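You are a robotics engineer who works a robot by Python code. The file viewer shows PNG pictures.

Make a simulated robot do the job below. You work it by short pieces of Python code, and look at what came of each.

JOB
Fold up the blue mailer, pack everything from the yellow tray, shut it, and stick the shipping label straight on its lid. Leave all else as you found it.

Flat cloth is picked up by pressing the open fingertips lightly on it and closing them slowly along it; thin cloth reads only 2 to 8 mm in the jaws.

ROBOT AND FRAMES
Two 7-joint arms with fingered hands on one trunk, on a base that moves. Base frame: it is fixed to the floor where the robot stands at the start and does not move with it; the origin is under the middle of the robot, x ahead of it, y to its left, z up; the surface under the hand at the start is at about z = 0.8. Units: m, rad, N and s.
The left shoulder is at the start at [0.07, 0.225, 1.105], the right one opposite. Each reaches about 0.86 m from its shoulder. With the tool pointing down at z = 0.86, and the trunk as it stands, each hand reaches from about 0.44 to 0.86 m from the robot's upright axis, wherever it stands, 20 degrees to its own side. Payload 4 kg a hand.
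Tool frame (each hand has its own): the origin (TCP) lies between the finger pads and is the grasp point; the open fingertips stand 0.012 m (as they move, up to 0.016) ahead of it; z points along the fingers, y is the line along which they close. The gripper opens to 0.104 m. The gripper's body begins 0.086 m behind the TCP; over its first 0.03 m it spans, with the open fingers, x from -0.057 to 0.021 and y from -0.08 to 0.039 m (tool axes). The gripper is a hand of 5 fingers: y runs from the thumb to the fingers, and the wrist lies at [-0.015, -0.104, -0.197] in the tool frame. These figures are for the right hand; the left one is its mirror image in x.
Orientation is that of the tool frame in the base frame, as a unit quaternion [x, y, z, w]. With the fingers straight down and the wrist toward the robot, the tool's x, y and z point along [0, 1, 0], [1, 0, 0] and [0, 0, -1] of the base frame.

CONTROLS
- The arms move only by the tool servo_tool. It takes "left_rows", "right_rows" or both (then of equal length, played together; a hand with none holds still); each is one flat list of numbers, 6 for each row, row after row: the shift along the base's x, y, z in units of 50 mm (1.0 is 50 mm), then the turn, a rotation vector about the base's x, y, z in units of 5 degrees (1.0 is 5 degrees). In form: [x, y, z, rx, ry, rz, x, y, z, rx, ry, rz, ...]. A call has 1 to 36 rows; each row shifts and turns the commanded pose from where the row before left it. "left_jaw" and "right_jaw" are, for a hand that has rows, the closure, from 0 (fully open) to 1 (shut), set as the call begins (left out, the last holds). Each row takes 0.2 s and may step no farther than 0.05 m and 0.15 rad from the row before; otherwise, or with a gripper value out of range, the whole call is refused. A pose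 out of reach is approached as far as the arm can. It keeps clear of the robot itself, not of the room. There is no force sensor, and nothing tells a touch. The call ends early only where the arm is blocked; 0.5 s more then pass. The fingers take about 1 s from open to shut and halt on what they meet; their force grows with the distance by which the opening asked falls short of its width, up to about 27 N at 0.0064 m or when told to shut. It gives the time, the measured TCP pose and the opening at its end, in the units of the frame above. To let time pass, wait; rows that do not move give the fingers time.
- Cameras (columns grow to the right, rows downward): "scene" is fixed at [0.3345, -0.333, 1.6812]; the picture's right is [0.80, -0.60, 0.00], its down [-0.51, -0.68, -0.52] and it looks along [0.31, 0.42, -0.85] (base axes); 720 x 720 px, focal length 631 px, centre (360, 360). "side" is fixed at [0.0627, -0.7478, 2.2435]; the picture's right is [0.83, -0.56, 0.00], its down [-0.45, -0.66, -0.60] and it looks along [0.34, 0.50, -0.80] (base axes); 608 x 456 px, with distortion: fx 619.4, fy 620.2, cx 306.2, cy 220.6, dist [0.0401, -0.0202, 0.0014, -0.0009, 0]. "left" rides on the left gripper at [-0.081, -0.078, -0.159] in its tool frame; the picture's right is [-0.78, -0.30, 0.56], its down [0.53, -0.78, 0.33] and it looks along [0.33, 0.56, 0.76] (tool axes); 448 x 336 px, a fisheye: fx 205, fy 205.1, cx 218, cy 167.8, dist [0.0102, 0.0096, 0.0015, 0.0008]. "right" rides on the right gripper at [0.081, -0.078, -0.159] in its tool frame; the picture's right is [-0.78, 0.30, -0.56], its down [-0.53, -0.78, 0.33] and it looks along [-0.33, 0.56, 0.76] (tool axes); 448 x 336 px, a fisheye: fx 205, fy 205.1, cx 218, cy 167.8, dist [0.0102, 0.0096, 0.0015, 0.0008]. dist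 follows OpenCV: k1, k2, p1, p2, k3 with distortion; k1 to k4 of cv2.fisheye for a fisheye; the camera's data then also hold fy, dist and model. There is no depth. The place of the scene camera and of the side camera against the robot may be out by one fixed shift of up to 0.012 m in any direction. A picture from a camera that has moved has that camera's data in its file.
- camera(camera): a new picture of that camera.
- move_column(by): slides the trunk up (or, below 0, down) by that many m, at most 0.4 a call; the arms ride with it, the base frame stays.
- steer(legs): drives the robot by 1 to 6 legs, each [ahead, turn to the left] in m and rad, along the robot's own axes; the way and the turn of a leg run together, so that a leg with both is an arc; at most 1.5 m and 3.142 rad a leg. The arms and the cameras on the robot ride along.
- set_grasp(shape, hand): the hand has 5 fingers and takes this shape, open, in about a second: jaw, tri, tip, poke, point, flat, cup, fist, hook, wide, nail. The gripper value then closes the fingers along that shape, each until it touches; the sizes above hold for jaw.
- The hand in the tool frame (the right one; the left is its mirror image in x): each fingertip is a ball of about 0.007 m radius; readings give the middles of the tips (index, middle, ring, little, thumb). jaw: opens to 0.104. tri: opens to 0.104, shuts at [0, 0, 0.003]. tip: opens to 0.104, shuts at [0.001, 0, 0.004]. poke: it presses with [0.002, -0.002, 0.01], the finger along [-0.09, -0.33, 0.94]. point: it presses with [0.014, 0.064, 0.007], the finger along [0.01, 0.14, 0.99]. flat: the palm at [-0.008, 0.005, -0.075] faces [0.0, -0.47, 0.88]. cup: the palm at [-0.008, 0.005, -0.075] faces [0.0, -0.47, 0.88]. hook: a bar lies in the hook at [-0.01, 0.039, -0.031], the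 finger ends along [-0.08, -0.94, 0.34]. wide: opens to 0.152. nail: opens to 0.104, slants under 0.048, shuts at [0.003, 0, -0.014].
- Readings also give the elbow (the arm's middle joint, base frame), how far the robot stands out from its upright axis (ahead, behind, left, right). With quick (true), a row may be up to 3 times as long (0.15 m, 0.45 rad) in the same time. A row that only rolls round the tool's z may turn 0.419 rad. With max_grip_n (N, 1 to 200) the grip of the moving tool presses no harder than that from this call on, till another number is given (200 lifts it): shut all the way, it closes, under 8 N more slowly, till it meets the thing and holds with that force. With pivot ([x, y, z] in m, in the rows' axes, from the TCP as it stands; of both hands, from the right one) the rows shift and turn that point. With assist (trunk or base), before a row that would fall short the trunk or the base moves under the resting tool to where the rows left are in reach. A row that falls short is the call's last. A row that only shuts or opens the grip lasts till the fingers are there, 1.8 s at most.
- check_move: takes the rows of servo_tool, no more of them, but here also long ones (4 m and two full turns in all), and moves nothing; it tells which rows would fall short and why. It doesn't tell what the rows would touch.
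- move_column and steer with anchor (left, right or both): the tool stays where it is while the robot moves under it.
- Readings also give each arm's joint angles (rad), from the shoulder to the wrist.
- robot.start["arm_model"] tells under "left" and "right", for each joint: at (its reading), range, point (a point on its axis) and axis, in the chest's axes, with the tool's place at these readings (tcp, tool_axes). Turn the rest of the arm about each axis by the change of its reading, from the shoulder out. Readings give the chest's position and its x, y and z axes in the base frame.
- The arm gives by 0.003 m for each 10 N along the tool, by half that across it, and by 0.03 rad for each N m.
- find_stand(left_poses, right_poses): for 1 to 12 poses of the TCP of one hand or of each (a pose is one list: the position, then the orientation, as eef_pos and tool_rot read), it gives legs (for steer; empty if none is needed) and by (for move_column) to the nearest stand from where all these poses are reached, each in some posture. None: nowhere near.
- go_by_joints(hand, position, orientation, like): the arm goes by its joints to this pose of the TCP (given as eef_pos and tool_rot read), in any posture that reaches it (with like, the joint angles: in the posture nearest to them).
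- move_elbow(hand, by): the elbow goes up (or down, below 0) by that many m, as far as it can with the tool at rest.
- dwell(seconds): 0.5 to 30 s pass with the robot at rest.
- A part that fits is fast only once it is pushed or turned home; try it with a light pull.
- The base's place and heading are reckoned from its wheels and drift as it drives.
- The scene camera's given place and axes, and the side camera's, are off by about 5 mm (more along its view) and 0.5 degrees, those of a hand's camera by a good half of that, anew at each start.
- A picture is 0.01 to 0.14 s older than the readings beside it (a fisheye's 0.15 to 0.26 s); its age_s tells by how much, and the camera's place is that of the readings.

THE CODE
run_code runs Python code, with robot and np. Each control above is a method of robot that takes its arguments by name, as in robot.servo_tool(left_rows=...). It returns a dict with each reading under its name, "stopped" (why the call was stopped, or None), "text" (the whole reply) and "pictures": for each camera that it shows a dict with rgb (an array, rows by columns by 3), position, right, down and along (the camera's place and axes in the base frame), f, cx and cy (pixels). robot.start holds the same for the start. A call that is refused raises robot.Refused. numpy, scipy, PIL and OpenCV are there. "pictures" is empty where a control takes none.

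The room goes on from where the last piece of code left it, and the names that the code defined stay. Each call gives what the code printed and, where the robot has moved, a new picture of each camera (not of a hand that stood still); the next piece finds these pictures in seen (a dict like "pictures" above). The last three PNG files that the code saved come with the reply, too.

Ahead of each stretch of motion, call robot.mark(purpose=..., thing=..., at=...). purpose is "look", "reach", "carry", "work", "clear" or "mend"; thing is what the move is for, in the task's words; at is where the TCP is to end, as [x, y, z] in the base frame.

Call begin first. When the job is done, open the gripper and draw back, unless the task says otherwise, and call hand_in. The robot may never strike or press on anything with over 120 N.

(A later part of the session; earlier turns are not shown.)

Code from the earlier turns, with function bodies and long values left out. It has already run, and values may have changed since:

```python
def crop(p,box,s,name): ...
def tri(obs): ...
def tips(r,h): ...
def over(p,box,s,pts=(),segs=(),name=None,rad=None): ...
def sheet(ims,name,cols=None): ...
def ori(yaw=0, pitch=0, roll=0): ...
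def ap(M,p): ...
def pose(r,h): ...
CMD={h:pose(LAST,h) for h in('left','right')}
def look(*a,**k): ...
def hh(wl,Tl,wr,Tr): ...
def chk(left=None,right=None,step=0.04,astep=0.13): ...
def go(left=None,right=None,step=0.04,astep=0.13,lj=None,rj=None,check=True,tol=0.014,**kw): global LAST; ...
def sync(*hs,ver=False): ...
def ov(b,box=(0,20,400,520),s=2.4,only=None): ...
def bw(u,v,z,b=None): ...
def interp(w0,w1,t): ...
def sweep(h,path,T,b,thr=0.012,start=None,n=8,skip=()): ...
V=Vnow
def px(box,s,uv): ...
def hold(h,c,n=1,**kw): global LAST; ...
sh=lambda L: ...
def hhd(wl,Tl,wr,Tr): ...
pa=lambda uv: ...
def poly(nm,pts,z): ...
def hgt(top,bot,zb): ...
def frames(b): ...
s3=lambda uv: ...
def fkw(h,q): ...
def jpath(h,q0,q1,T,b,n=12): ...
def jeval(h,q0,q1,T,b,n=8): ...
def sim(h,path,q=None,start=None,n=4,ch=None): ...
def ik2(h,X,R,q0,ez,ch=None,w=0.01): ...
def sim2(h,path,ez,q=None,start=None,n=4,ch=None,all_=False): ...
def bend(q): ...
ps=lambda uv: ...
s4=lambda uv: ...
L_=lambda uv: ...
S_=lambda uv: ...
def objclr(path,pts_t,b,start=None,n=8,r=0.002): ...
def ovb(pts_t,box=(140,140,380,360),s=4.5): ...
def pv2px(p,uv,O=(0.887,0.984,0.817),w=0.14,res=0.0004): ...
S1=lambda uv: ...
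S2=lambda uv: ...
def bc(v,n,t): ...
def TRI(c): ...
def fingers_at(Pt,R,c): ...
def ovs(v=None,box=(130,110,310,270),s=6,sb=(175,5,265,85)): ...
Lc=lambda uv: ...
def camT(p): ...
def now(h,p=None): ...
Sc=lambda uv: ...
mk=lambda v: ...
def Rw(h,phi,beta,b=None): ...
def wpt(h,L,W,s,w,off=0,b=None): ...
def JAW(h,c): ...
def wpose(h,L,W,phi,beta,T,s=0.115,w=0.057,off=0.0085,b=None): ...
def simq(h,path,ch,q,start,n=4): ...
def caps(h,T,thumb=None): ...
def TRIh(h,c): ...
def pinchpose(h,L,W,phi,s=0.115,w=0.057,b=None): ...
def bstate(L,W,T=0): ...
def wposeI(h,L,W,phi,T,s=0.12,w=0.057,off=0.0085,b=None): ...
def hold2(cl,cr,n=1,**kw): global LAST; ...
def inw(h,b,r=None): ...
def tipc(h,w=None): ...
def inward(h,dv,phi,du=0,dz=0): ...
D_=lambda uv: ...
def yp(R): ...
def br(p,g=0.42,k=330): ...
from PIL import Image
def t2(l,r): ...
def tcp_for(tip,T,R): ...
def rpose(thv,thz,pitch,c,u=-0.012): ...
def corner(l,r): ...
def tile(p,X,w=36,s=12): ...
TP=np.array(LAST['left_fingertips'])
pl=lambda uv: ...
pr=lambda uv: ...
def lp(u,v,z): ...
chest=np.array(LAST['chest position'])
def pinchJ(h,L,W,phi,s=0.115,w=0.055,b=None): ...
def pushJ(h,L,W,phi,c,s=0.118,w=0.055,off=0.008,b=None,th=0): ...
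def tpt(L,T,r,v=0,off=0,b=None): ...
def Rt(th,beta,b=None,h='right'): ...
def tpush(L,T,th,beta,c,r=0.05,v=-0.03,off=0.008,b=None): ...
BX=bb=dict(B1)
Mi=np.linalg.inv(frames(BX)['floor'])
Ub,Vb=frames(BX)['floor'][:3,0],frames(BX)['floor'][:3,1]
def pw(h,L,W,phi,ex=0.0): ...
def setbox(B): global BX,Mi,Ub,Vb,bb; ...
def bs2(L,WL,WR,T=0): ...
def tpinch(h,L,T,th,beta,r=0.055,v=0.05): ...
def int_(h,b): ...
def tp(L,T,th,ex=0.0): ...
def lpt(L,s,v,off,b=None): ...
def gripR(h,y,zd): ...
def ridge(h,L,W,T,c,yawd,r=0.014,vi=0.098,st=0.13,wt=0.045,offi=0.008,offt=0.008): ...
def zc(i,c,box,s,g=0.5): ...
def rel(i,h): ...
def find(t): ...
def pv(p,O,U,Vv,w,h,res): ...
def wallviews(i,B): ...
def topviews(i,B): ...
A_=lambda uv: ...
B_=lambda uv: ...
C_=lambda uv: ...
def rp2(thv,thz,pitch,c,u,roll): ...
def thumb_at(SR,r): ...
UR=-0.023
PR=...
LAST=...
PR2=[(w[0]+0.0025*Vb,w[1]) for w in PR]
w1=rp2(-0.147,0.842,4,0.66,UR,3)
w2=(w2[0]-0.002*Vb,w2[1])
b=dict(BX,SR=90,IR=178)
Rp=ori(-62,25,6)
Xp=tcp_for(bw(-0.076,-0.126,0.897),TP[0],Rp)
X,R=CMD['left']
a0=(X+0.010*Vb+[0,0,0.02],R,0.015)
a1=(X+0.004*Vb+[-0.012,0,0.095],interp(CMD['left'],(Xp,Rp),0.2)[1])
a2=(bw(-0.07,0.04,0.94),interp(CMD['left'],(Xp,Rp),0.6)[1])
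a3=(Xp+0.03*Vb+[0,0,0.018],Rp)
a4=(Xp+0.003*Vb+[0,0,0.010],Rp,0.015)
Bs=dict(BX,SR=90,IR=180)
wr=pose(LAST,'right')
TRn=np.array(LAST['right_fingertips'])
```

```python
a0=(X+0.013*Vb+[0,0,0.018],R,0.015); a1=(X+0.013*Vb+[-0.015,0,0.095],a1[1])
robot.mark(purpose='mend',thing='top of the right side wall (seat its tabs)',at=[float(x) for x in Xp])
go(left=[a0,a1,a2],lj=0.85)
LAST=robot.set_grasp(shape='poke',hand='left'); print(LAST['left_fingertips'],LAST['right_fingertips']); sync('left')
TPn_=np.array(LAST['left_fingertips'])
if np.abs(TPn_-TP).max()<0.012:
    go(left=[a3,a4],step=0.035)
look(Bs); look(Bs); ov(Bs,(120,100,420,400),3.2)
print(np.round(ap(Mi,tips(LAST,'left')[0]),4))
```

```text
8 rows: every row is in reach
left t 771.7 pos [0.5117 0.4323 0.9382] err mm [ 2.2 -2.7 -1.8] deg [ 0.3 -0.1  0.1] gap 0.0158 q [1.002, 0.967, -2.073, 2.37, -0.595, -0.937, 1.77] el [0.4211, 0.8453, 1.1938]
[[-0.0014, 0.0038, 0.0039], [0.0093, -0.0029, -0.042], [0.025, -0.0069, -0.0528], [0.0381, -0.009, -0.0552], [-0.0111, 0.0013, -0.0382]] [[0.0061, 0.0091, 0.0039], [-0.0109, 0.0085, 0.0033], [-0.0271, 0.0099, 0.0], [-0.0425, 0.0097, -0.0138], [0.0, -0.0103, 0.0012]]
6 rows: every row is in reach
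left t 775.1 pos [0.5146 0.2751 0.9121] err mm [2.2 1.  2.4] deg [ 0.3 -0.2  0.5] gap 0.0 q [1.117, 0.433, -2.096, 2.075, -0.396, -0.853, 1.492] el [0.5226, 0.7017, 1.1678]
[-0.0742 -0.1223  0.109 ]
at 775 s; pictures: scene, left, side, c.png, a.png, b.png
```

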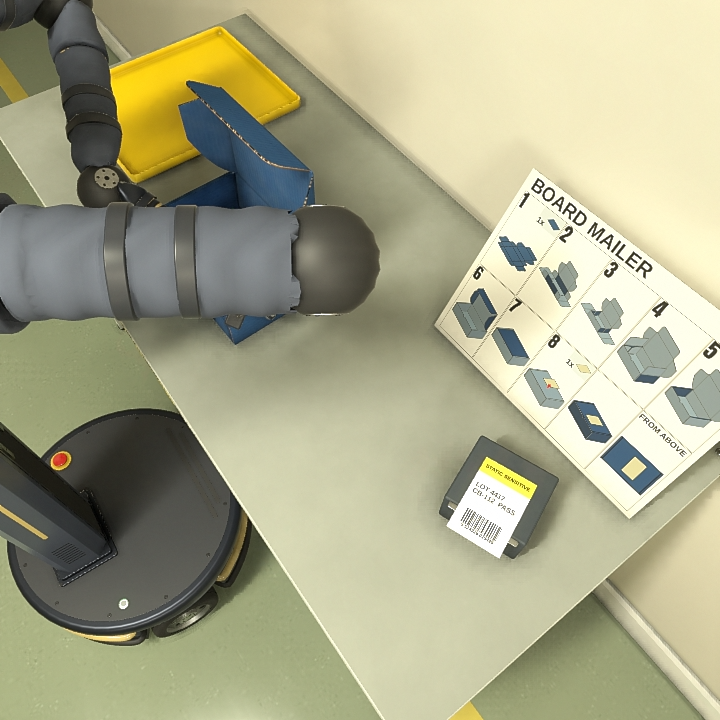

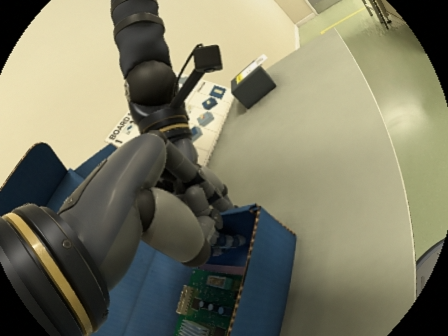

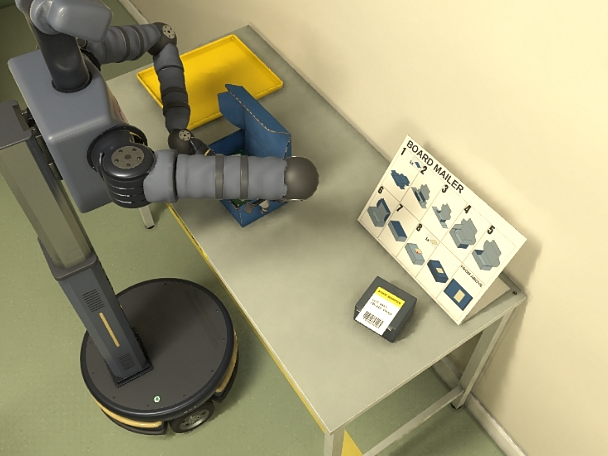

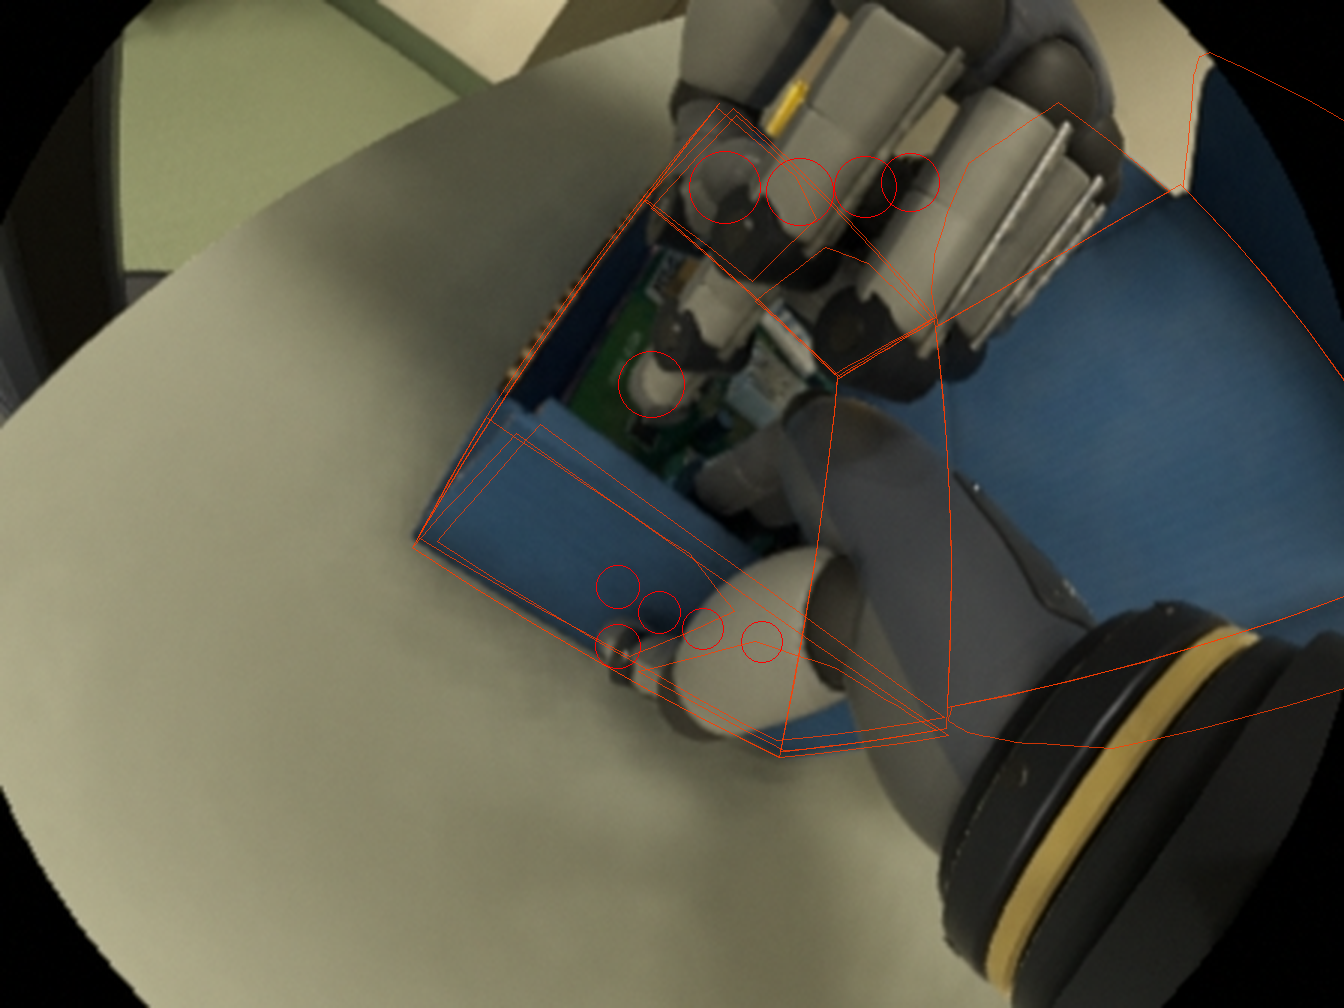

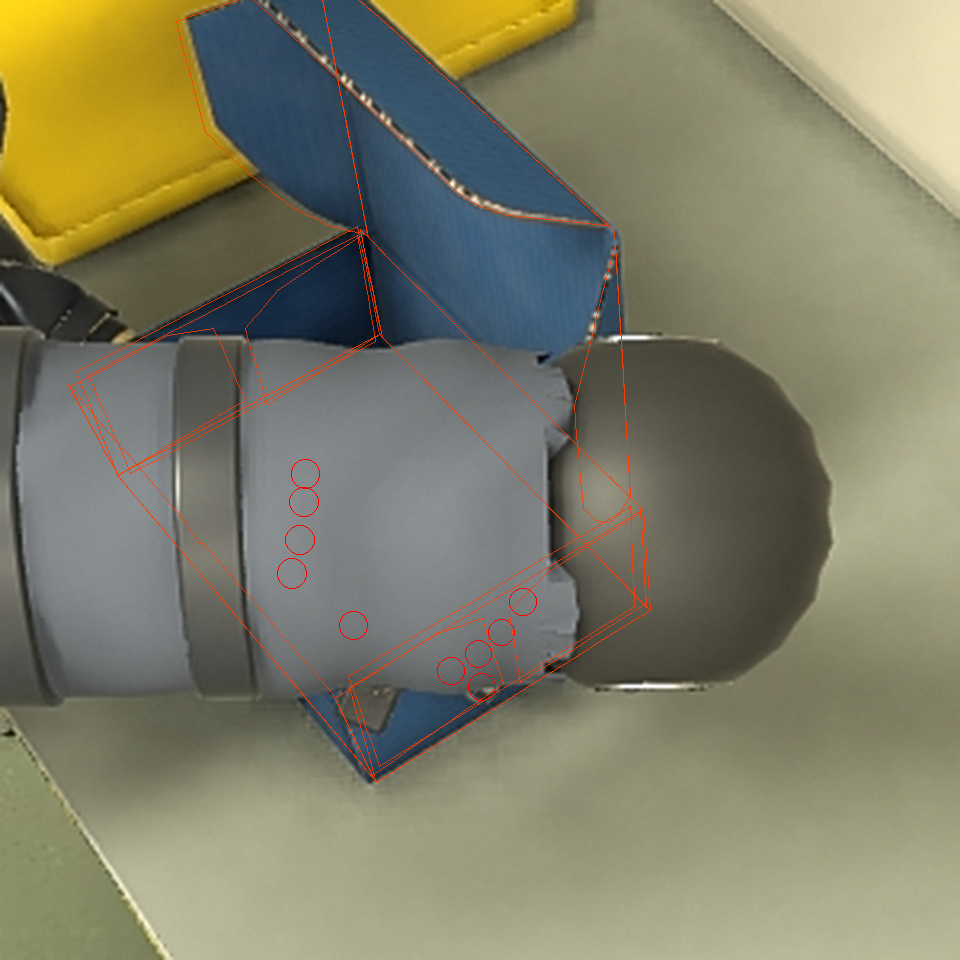

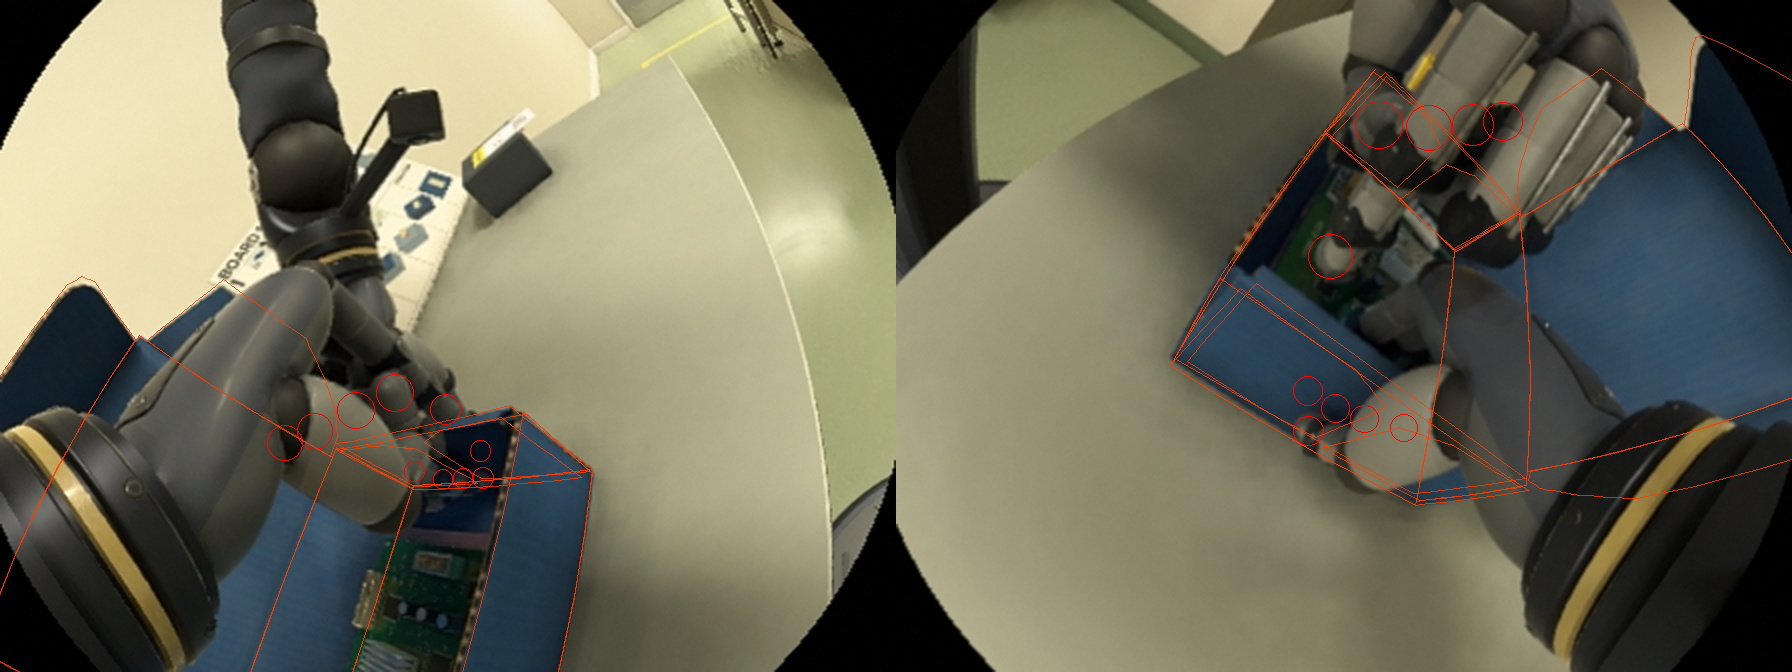

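```python
crop(br(V['left'],0.45,330),(205,180,285,260),14,'a.png'); crop(br(V['right'],0.5,320),(150,105,240,185),13,'b.png'); 
import os
if os.path.exists('c.png'): os.remove('c.png')
```

```text
at 775 s; pictures: a.png, b.png
```

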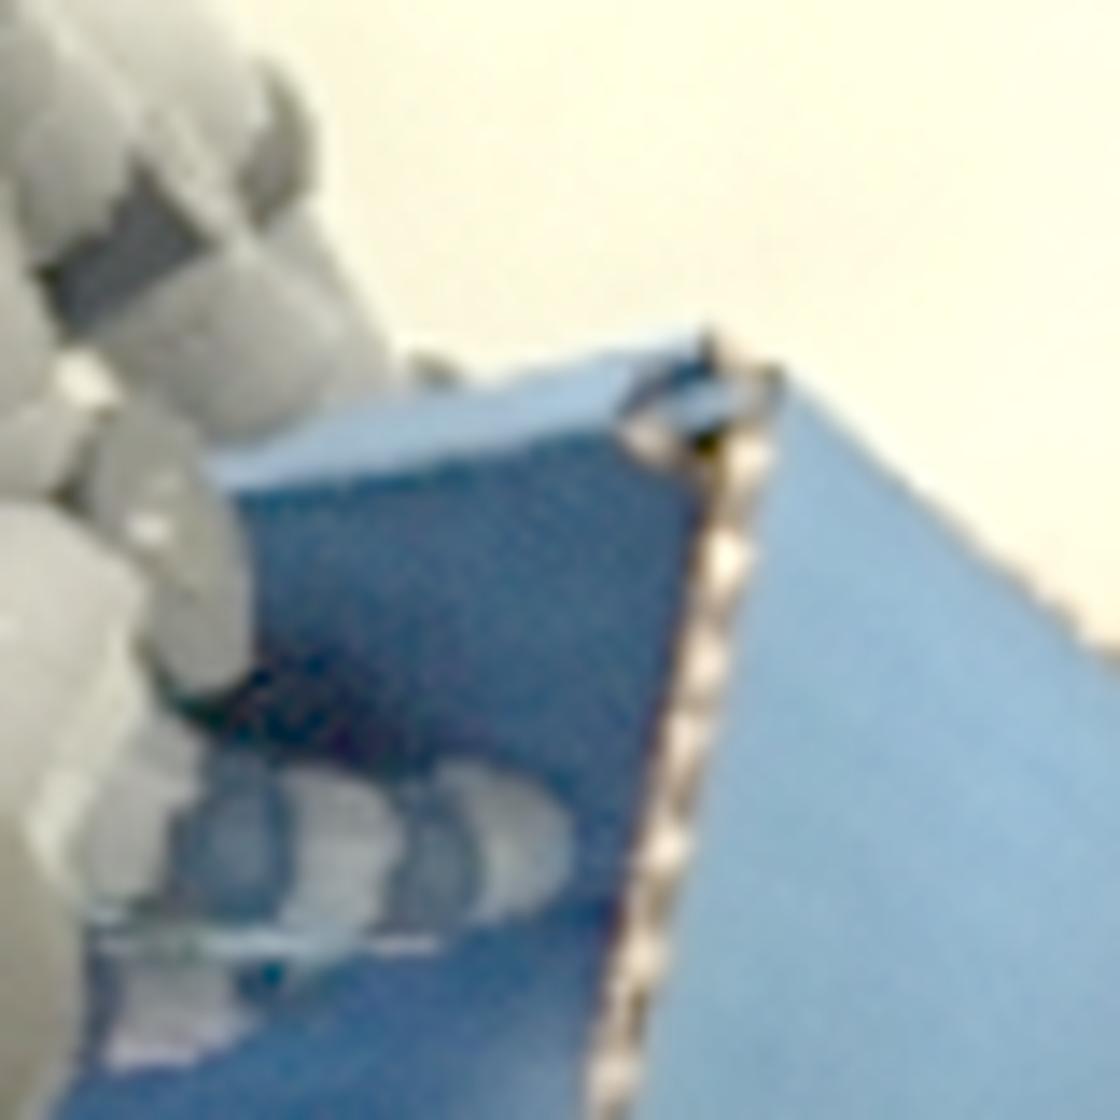

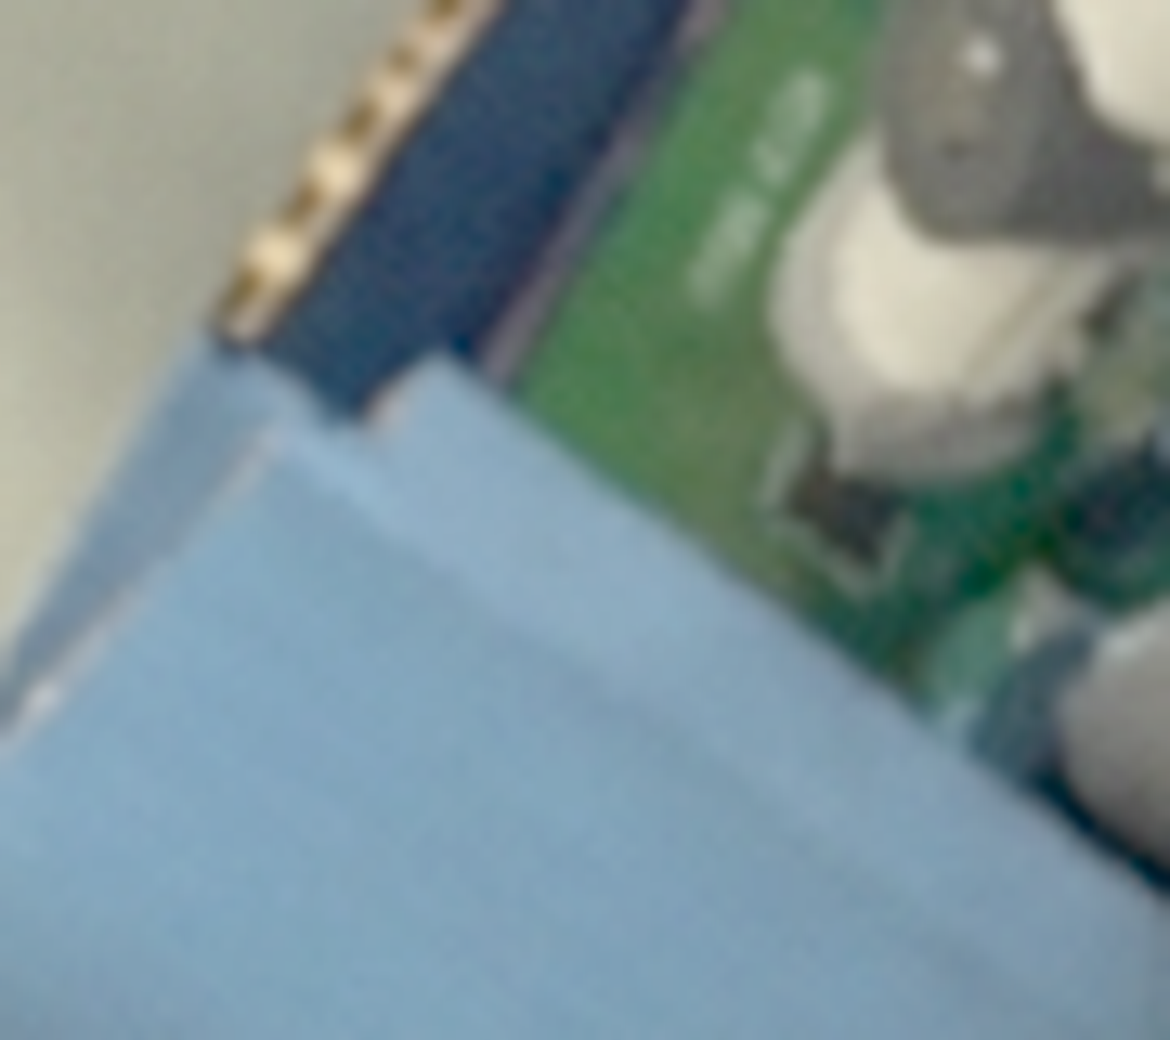

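```python
X=tri([(V['left'],px((205,180),14,(618,425))),(V['right'],px((150,105),13,(435,352)))])
print(X)
```

```text
(array([0.4997, 0.2701, 0.8899]), [array([-0.4754,  0.1324]), array([-0.6807,  0.038 ])])
at 775 s; pictures: none, as the robot has not moved
```

```python
q=ap(Mi,X[0]); print(q, BX)
print(ap(Mi,tips(LAST,'left')))
print(ap(Mi,tips(LAST,'right')))
crop(V['left'],(170,140,320,260),6,'a.png'); crop(V['right'],(110,60,260,180),6,'b.png'); crop(V['scene'],(100,20,440,360),3,'c.png')
```

```text
[-0.0884 -0.1242  0.0889] {'x': 0.5814471464390497, 'y': 0.3987111846703911, 'yaw': 2.9863961854055434, 'z': 0.801, 'F': 84.77717012691063, 'B': 89.67599761092748, 'L': -0.53924422853555, 'T': 57, 'WR': 51.77564064621507, 'WL': 54.744213028978656, 'EFR': 90, 'EFL': 92, 'EBR': 90, 'EBL': 95, 'SR': 52.775583831680606, 'SL': 91, 'IR': 116.13522973997893, 'IL': 180, 'tilt': 0, 'rx': 0, 'ry': 0}
[[-0.0742 -0.1223  0.109 ]
 [-0.0785 -0.097   0.1522]
 [-0.0675 -0.0851  0.1599]
 [-0.0598 -0.0768  0.1667]
 [-0.0905 -0.1061  0.1454]]
[[-0.0291 -0.1219  0.0323]
 [-0.0121 -0.1224  0.0334]
 [ 0.004  -0.121   0.0372]
 [ 0.019  -0.1218  0.0515]
 [-0.0229 -0.1413  0.0342]]
at 775 s; pictures: a.png, b.png, c.png
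```

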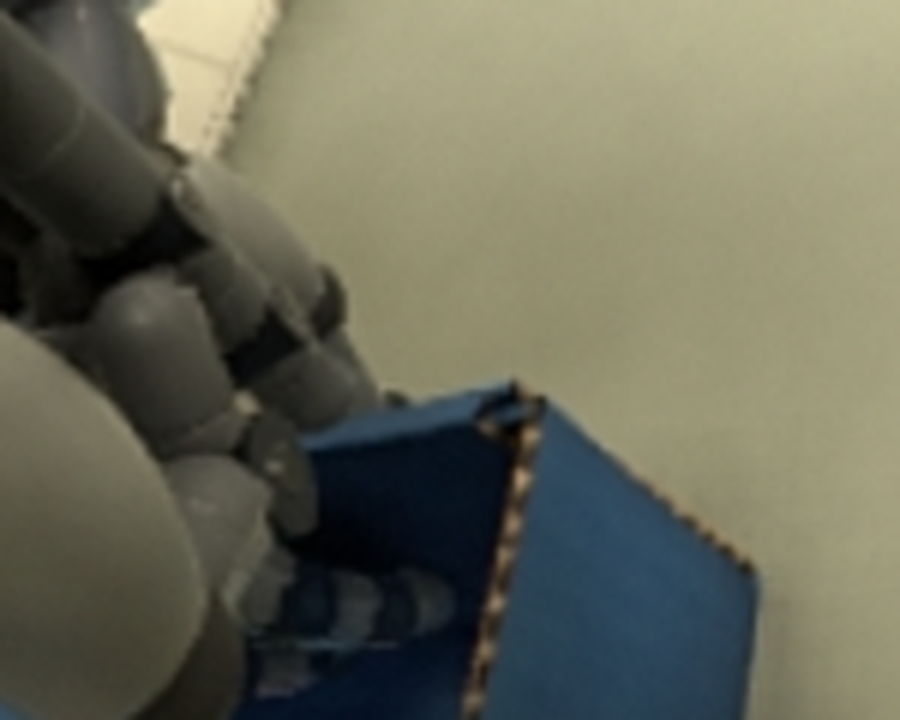

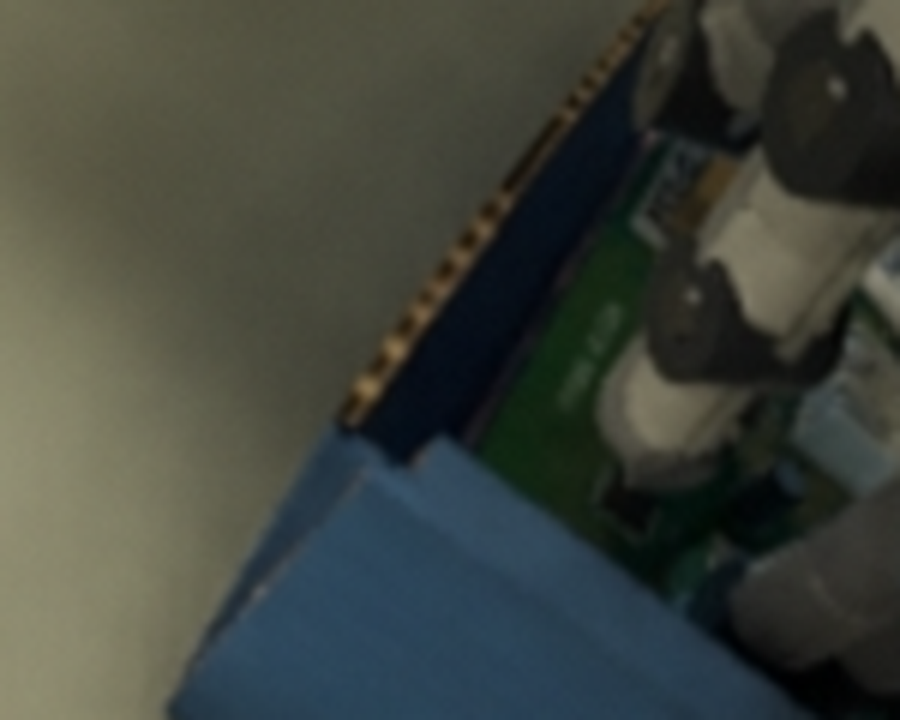

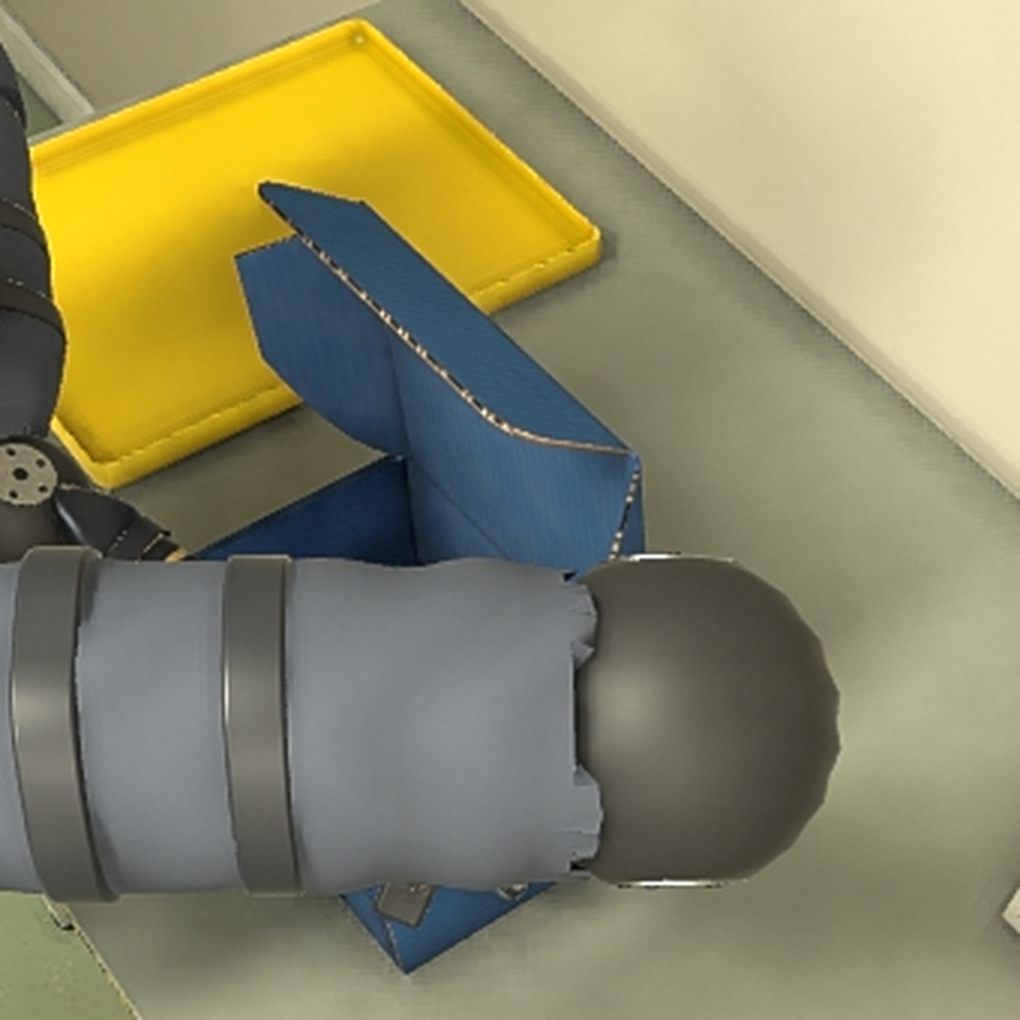

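```python
import re
Xn,Rn=now('left'); T=np.array(LAST['left_fingertips']); t0=ap(Mi,Xn+Rn@T[0]); print(np.round(t0,4))
X,R=CMD['left']; dv=(q[1]-0.0012)-t0[1]; dz=(q[2]+0.007)-t0[2]; print(dv,dz)
wa=(X+dv*Vb+0.001*Ub+np.array([0,0,dz+0.003]),R,0.008); wb=(X+dv*Vb+0.001*Ub+np.array([0,0,dz-0.007]),R,0.004)
print(hh(wb[:2],T,now('right'),np.array(LAST['right_fingertips'])))
robot.mark(purpose='mend',thing='top of the right side wall (seat its tabs)',at=[float(x) for x in wb[0]])
go(left=[wa,wb],check=False,tol=0.02)
look(Bs); look(Bs)
def st():
    Xn,Rn=now('left'); T=np.array(LAST['left_fingertips'])
    print('tip',np.round(ap(Mi,Xn+Rn@T[0]),4),T[0],'defl',np.round((Xn-CMD['left'][0])*1e3,1),'pinch',np.round(np.array(LAST['right_fingertips'])[[0,1,4],1],4))
    over(br(V['right'],0.55,300),(130,70,270,190),8,tips(LAST,'left')[:1],[],'a.png',rad=0.007)
    over(br(V['left'],0.45,330),(170,150,310,280),8,tips(LAST,'left')[:1],[],'b.png',rad=0.007)
    if os.path.exists('c.png'): os.remove('c.png')
st()
```

```text
[-0.074  -0.1223  0.1089]
-0.0031031131596943318 -0.013056404011179912
f2-palm -2
left t 776.6 pos [0.5158 0.2711 0.8952] err mm [2.2 0.  5.6] deg [ 0.1 -0.3  0.3] gap 0.0 q [1.066, 0.422, -2.087, 2.021, -0.443, -0.829, 1.504] el [0.5144, 0.7007, 1.1509]
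tip [-0.0753 -0.1255  0.0923] [-0.0021  0.0007  0.0024] defl [0.1 0.8 5.8] pinch [ 0.0091  0.0085 -0.0103]
at 777 s; pictures: scene, left, side, a.png, b.png
```

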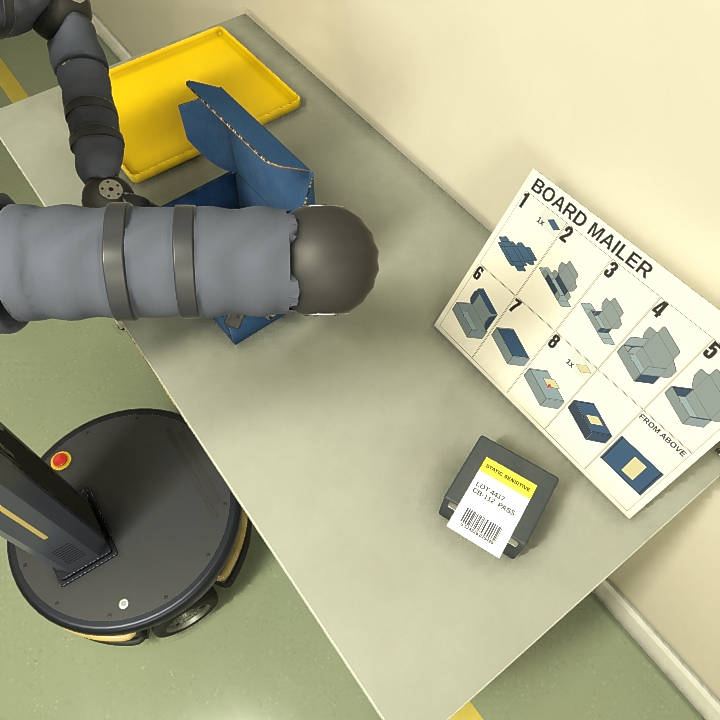

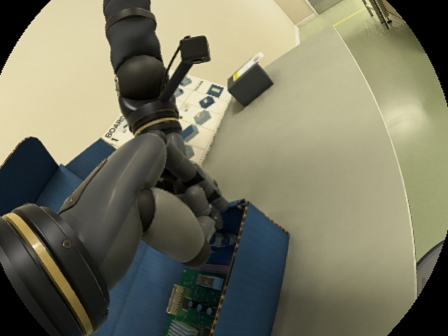

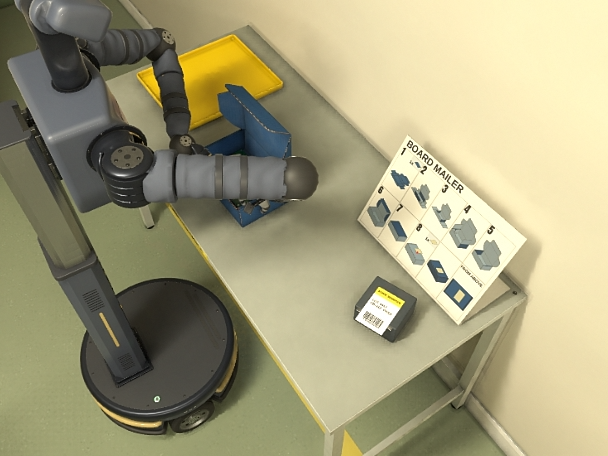

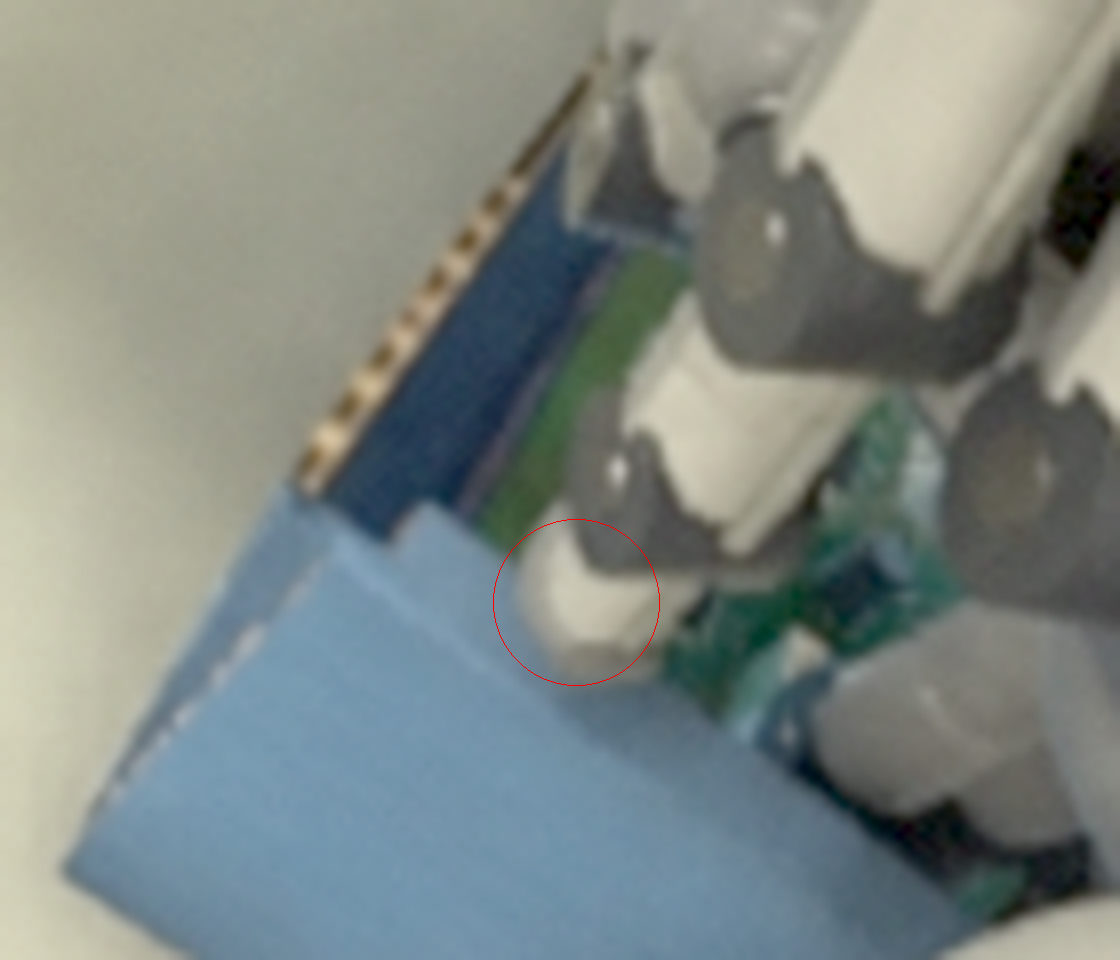

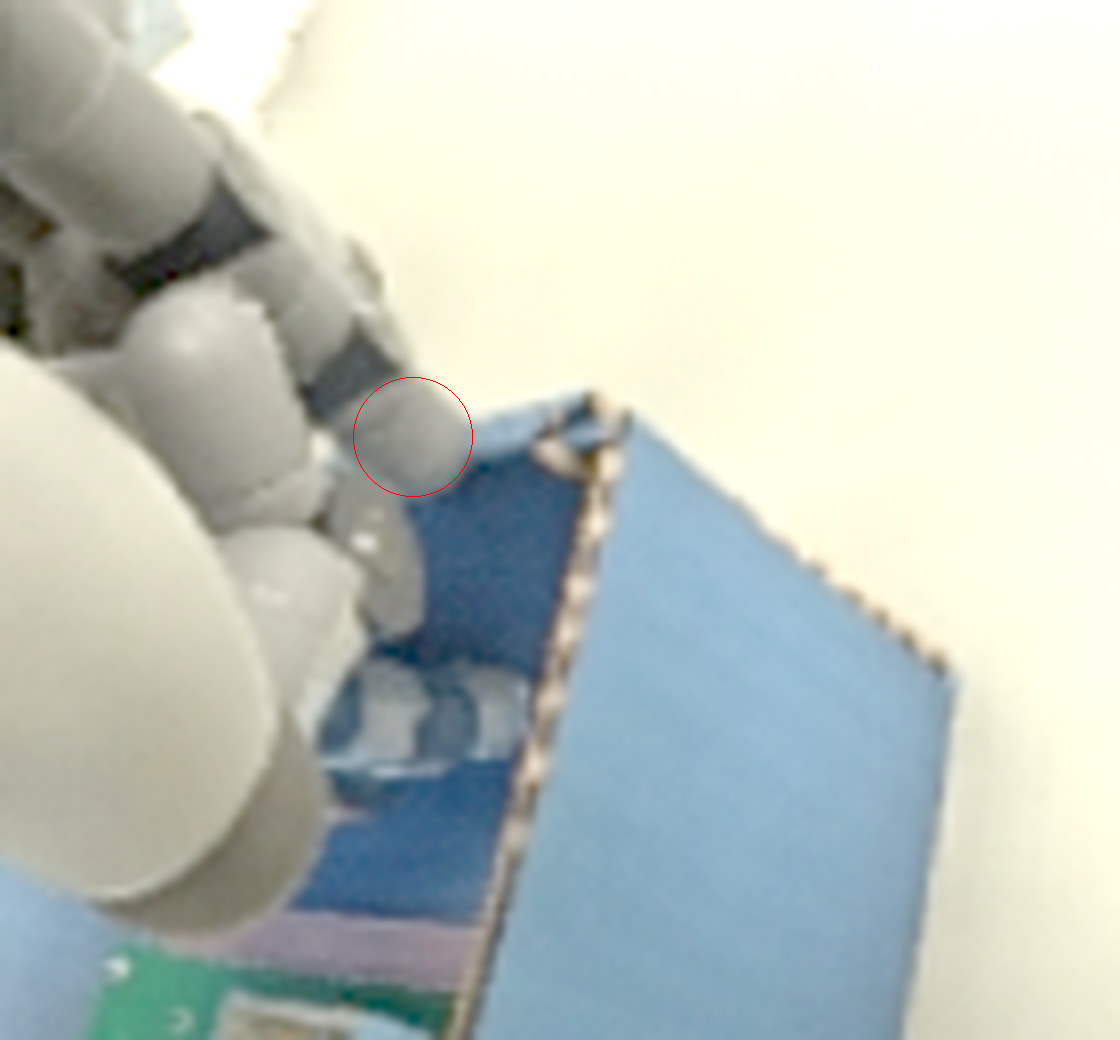

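```python
print(now('right')[0]-CMD['right'][0])
X,R=CMD['left']; Xr,Rr=CMD['right']
wl=(X+np.array([0,0,-0.0075])-0.0007*Vb,R,0.003); wr=(Xr+np.array([0,0,-0.002]),Rr)
go(left=[wl,wl],right=[wr,wr],check=False,tol=0.025)
hold('right',1.0,2,max_grip_n=7)
look(Bs); look(Bs); st(); Va=V
```

```text
[-0.      0.0045  0.0045]
left t 777.5 pos [0.5141 0.2703 0.8936] err mm [ 0.5 -0.1 11.5] deg [-0.6 -0.5  0.2] gap 0.0 q [1.065, 0.421, -2.093, 2.011, -0.471, -0.822, 1.525] el [0.5153, 0.7004, 1.1523]
right t 777.5 pos [0.5659 0.2669 0.8357] err mm [0.6 3.3 3.3] deg [0.2 0.1 0.4] gap 0.01 q [1.501, 0.513, -2.464, 1.684, -0.222, 0.201, 1.248] el [0.5105, -0.0247, 1.2732]
t 778.5 None [0.5657, 0.2669, 0.8352] 0.0097 [[0.0059, 0.0099, 0.0033], [-0.0111, 0.0098, 0.0034], [-0.0279, 0.0093, -0.0001], [-0.0425, 0.0097, -0.0138], [0.0004, -0.0112, 0.0025]]
tip [-0.0736 -0.1256  0.0917] [-0.0021  0.0007  0.0024] defl [ 1.7  1.4 12.7] pinch [ 0.0099  0.0098 -0.0112]
at 779 s; pictures: scene, side, a.png, b.png
```

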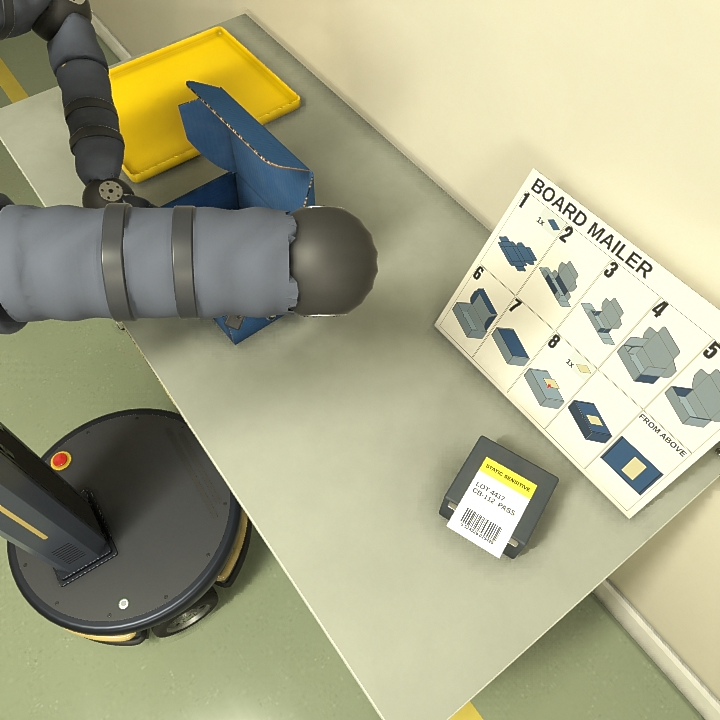

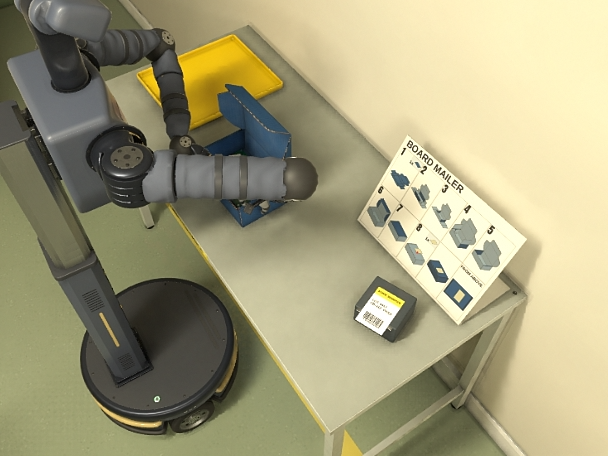

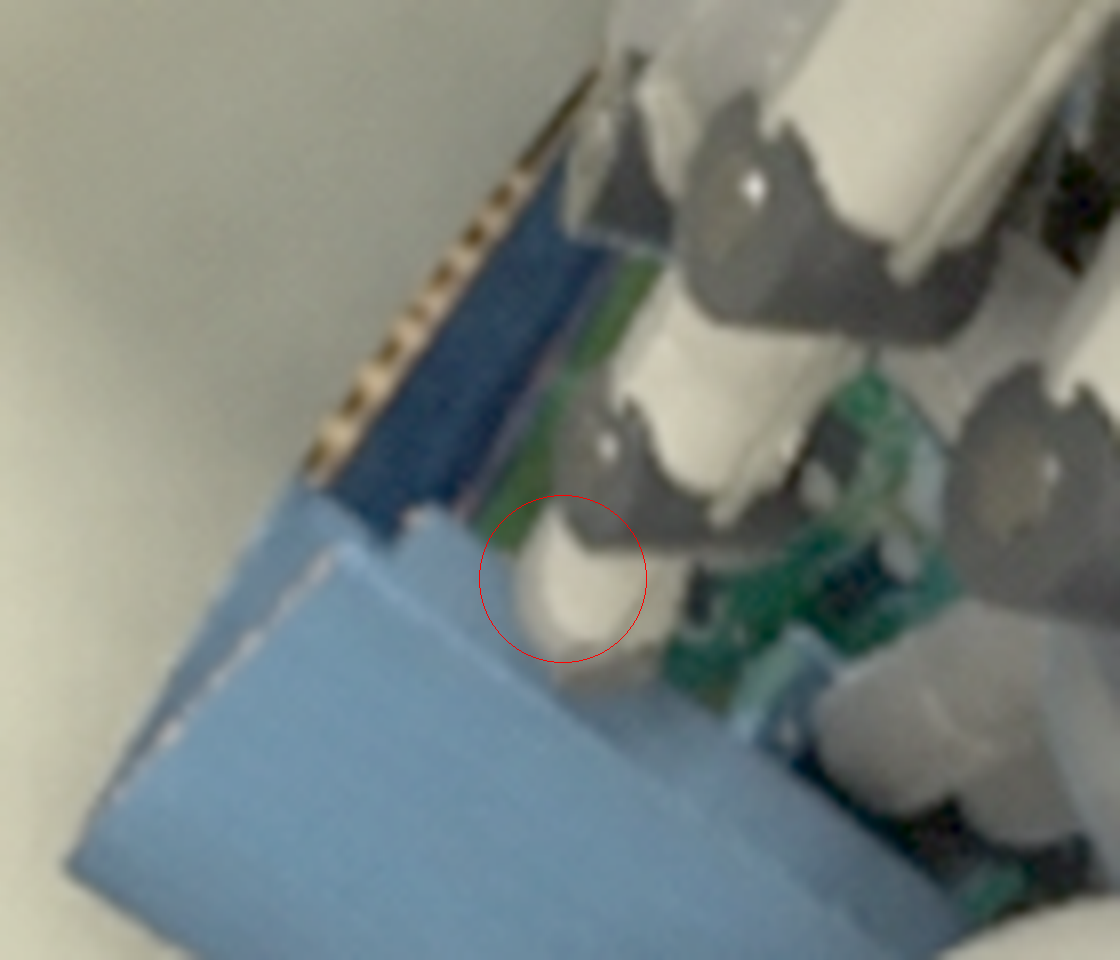

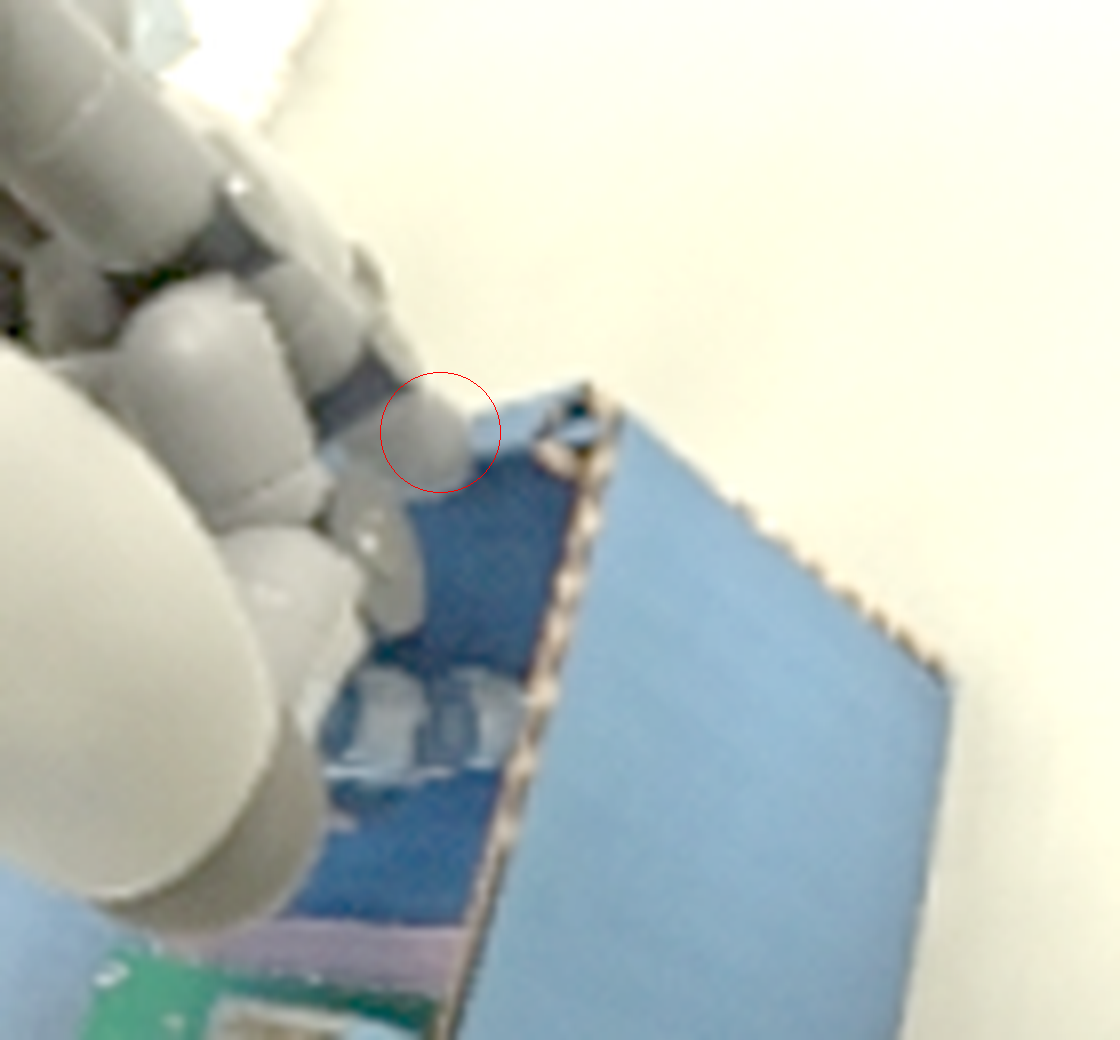

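```python
print(LAST['text'][:300])
X,R=CMD['left']; wl=(X+np.array([0,0,0.019]),R,0.007)
go(left=[wl,wl],check=False,tol=0.025)
look(Bs); look(Bs); Vb_=V; print(np.array(LAST['right_fingertips'])[[0,1,4],1])
hold('right',0.76,2,max_grip_n=200)
look(Bs); look(Bs); print(np.array(LAST['right_fingertips'])[[0,1,4],1]); print(np.round(ap(Mi,tips(LAST,'right')),4))
ims=[Image.fromarray(br(p,0.45,330)['rgb']).crop((185,175,275,295)).resize((540,720),Image.BICUBIC) for p in (Va['left'],Vb_['left'],V['left'])]
sheet(ims,'a.png')
ims=[Image.fromarray(br(p,0.55,300)['rgb']).crop((125,90,215,180)).resize((540,540),Image.BICUBIC) for p in (Va['right'],Vb_['right'],V['right'])]
sheet(ims,'b.png')
if os.path.exists('c.png'): os.remove('c.png')
```

```text
time_s: 778.5
left_eef_pos: [0.5141, 0.2703, 0.8935]
left_tool_rot: [0.947, 0.226, 0.104, 0.203]
left_finger_gap: 0.0
left_shape: poke
left_fingertips: [[-0.0021, 0.0007, 0.0024], [0.0096, -0.004, -0.0462], [0.0254, -0.0069, -0.0542], [0.0366, -0.0083, -0.061], [-0.0058, -0.0033, -0.0403]]
left_join
left t 779.7 pos [0.5147 0.27   0.9017] err mm [ 1.1 -0.4  0.6] deg [ 0.1 -0.   0.4] gap 0.0 q [1.086, 0.422, -2.087, 2.04, -0.417, -0.836, 1.497] el [0.5186, 0.6998, 1.1606]
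[ 0.0099  0.0098 -0.0112]
t 781.1 None [0.5662, 0.2624, 0.8315] 0.0251 [[0.0064, 0.0195, 0.0042], [-0.0112, 0.0206, 0.0042], [-0.0285, 0.0198, 0.0005], [-0.042, 0.0215, -0.0133], [0.0, -0.0209, 0.0026]]
[ 0.0195  0.0206 -0.0209]
[[-0.0287 -0.1157  0.027 ]
 [-0.0111 -0.1145  0.0276]
 [ 0.0061 -0.1154  0.0318]
 [ 0.0191 -0.1143  0.0461]
 [-0.0222 -0.1561  0.027 ]]
at 781 s; pictures: scene, right, left, side, a.png, b.png
```

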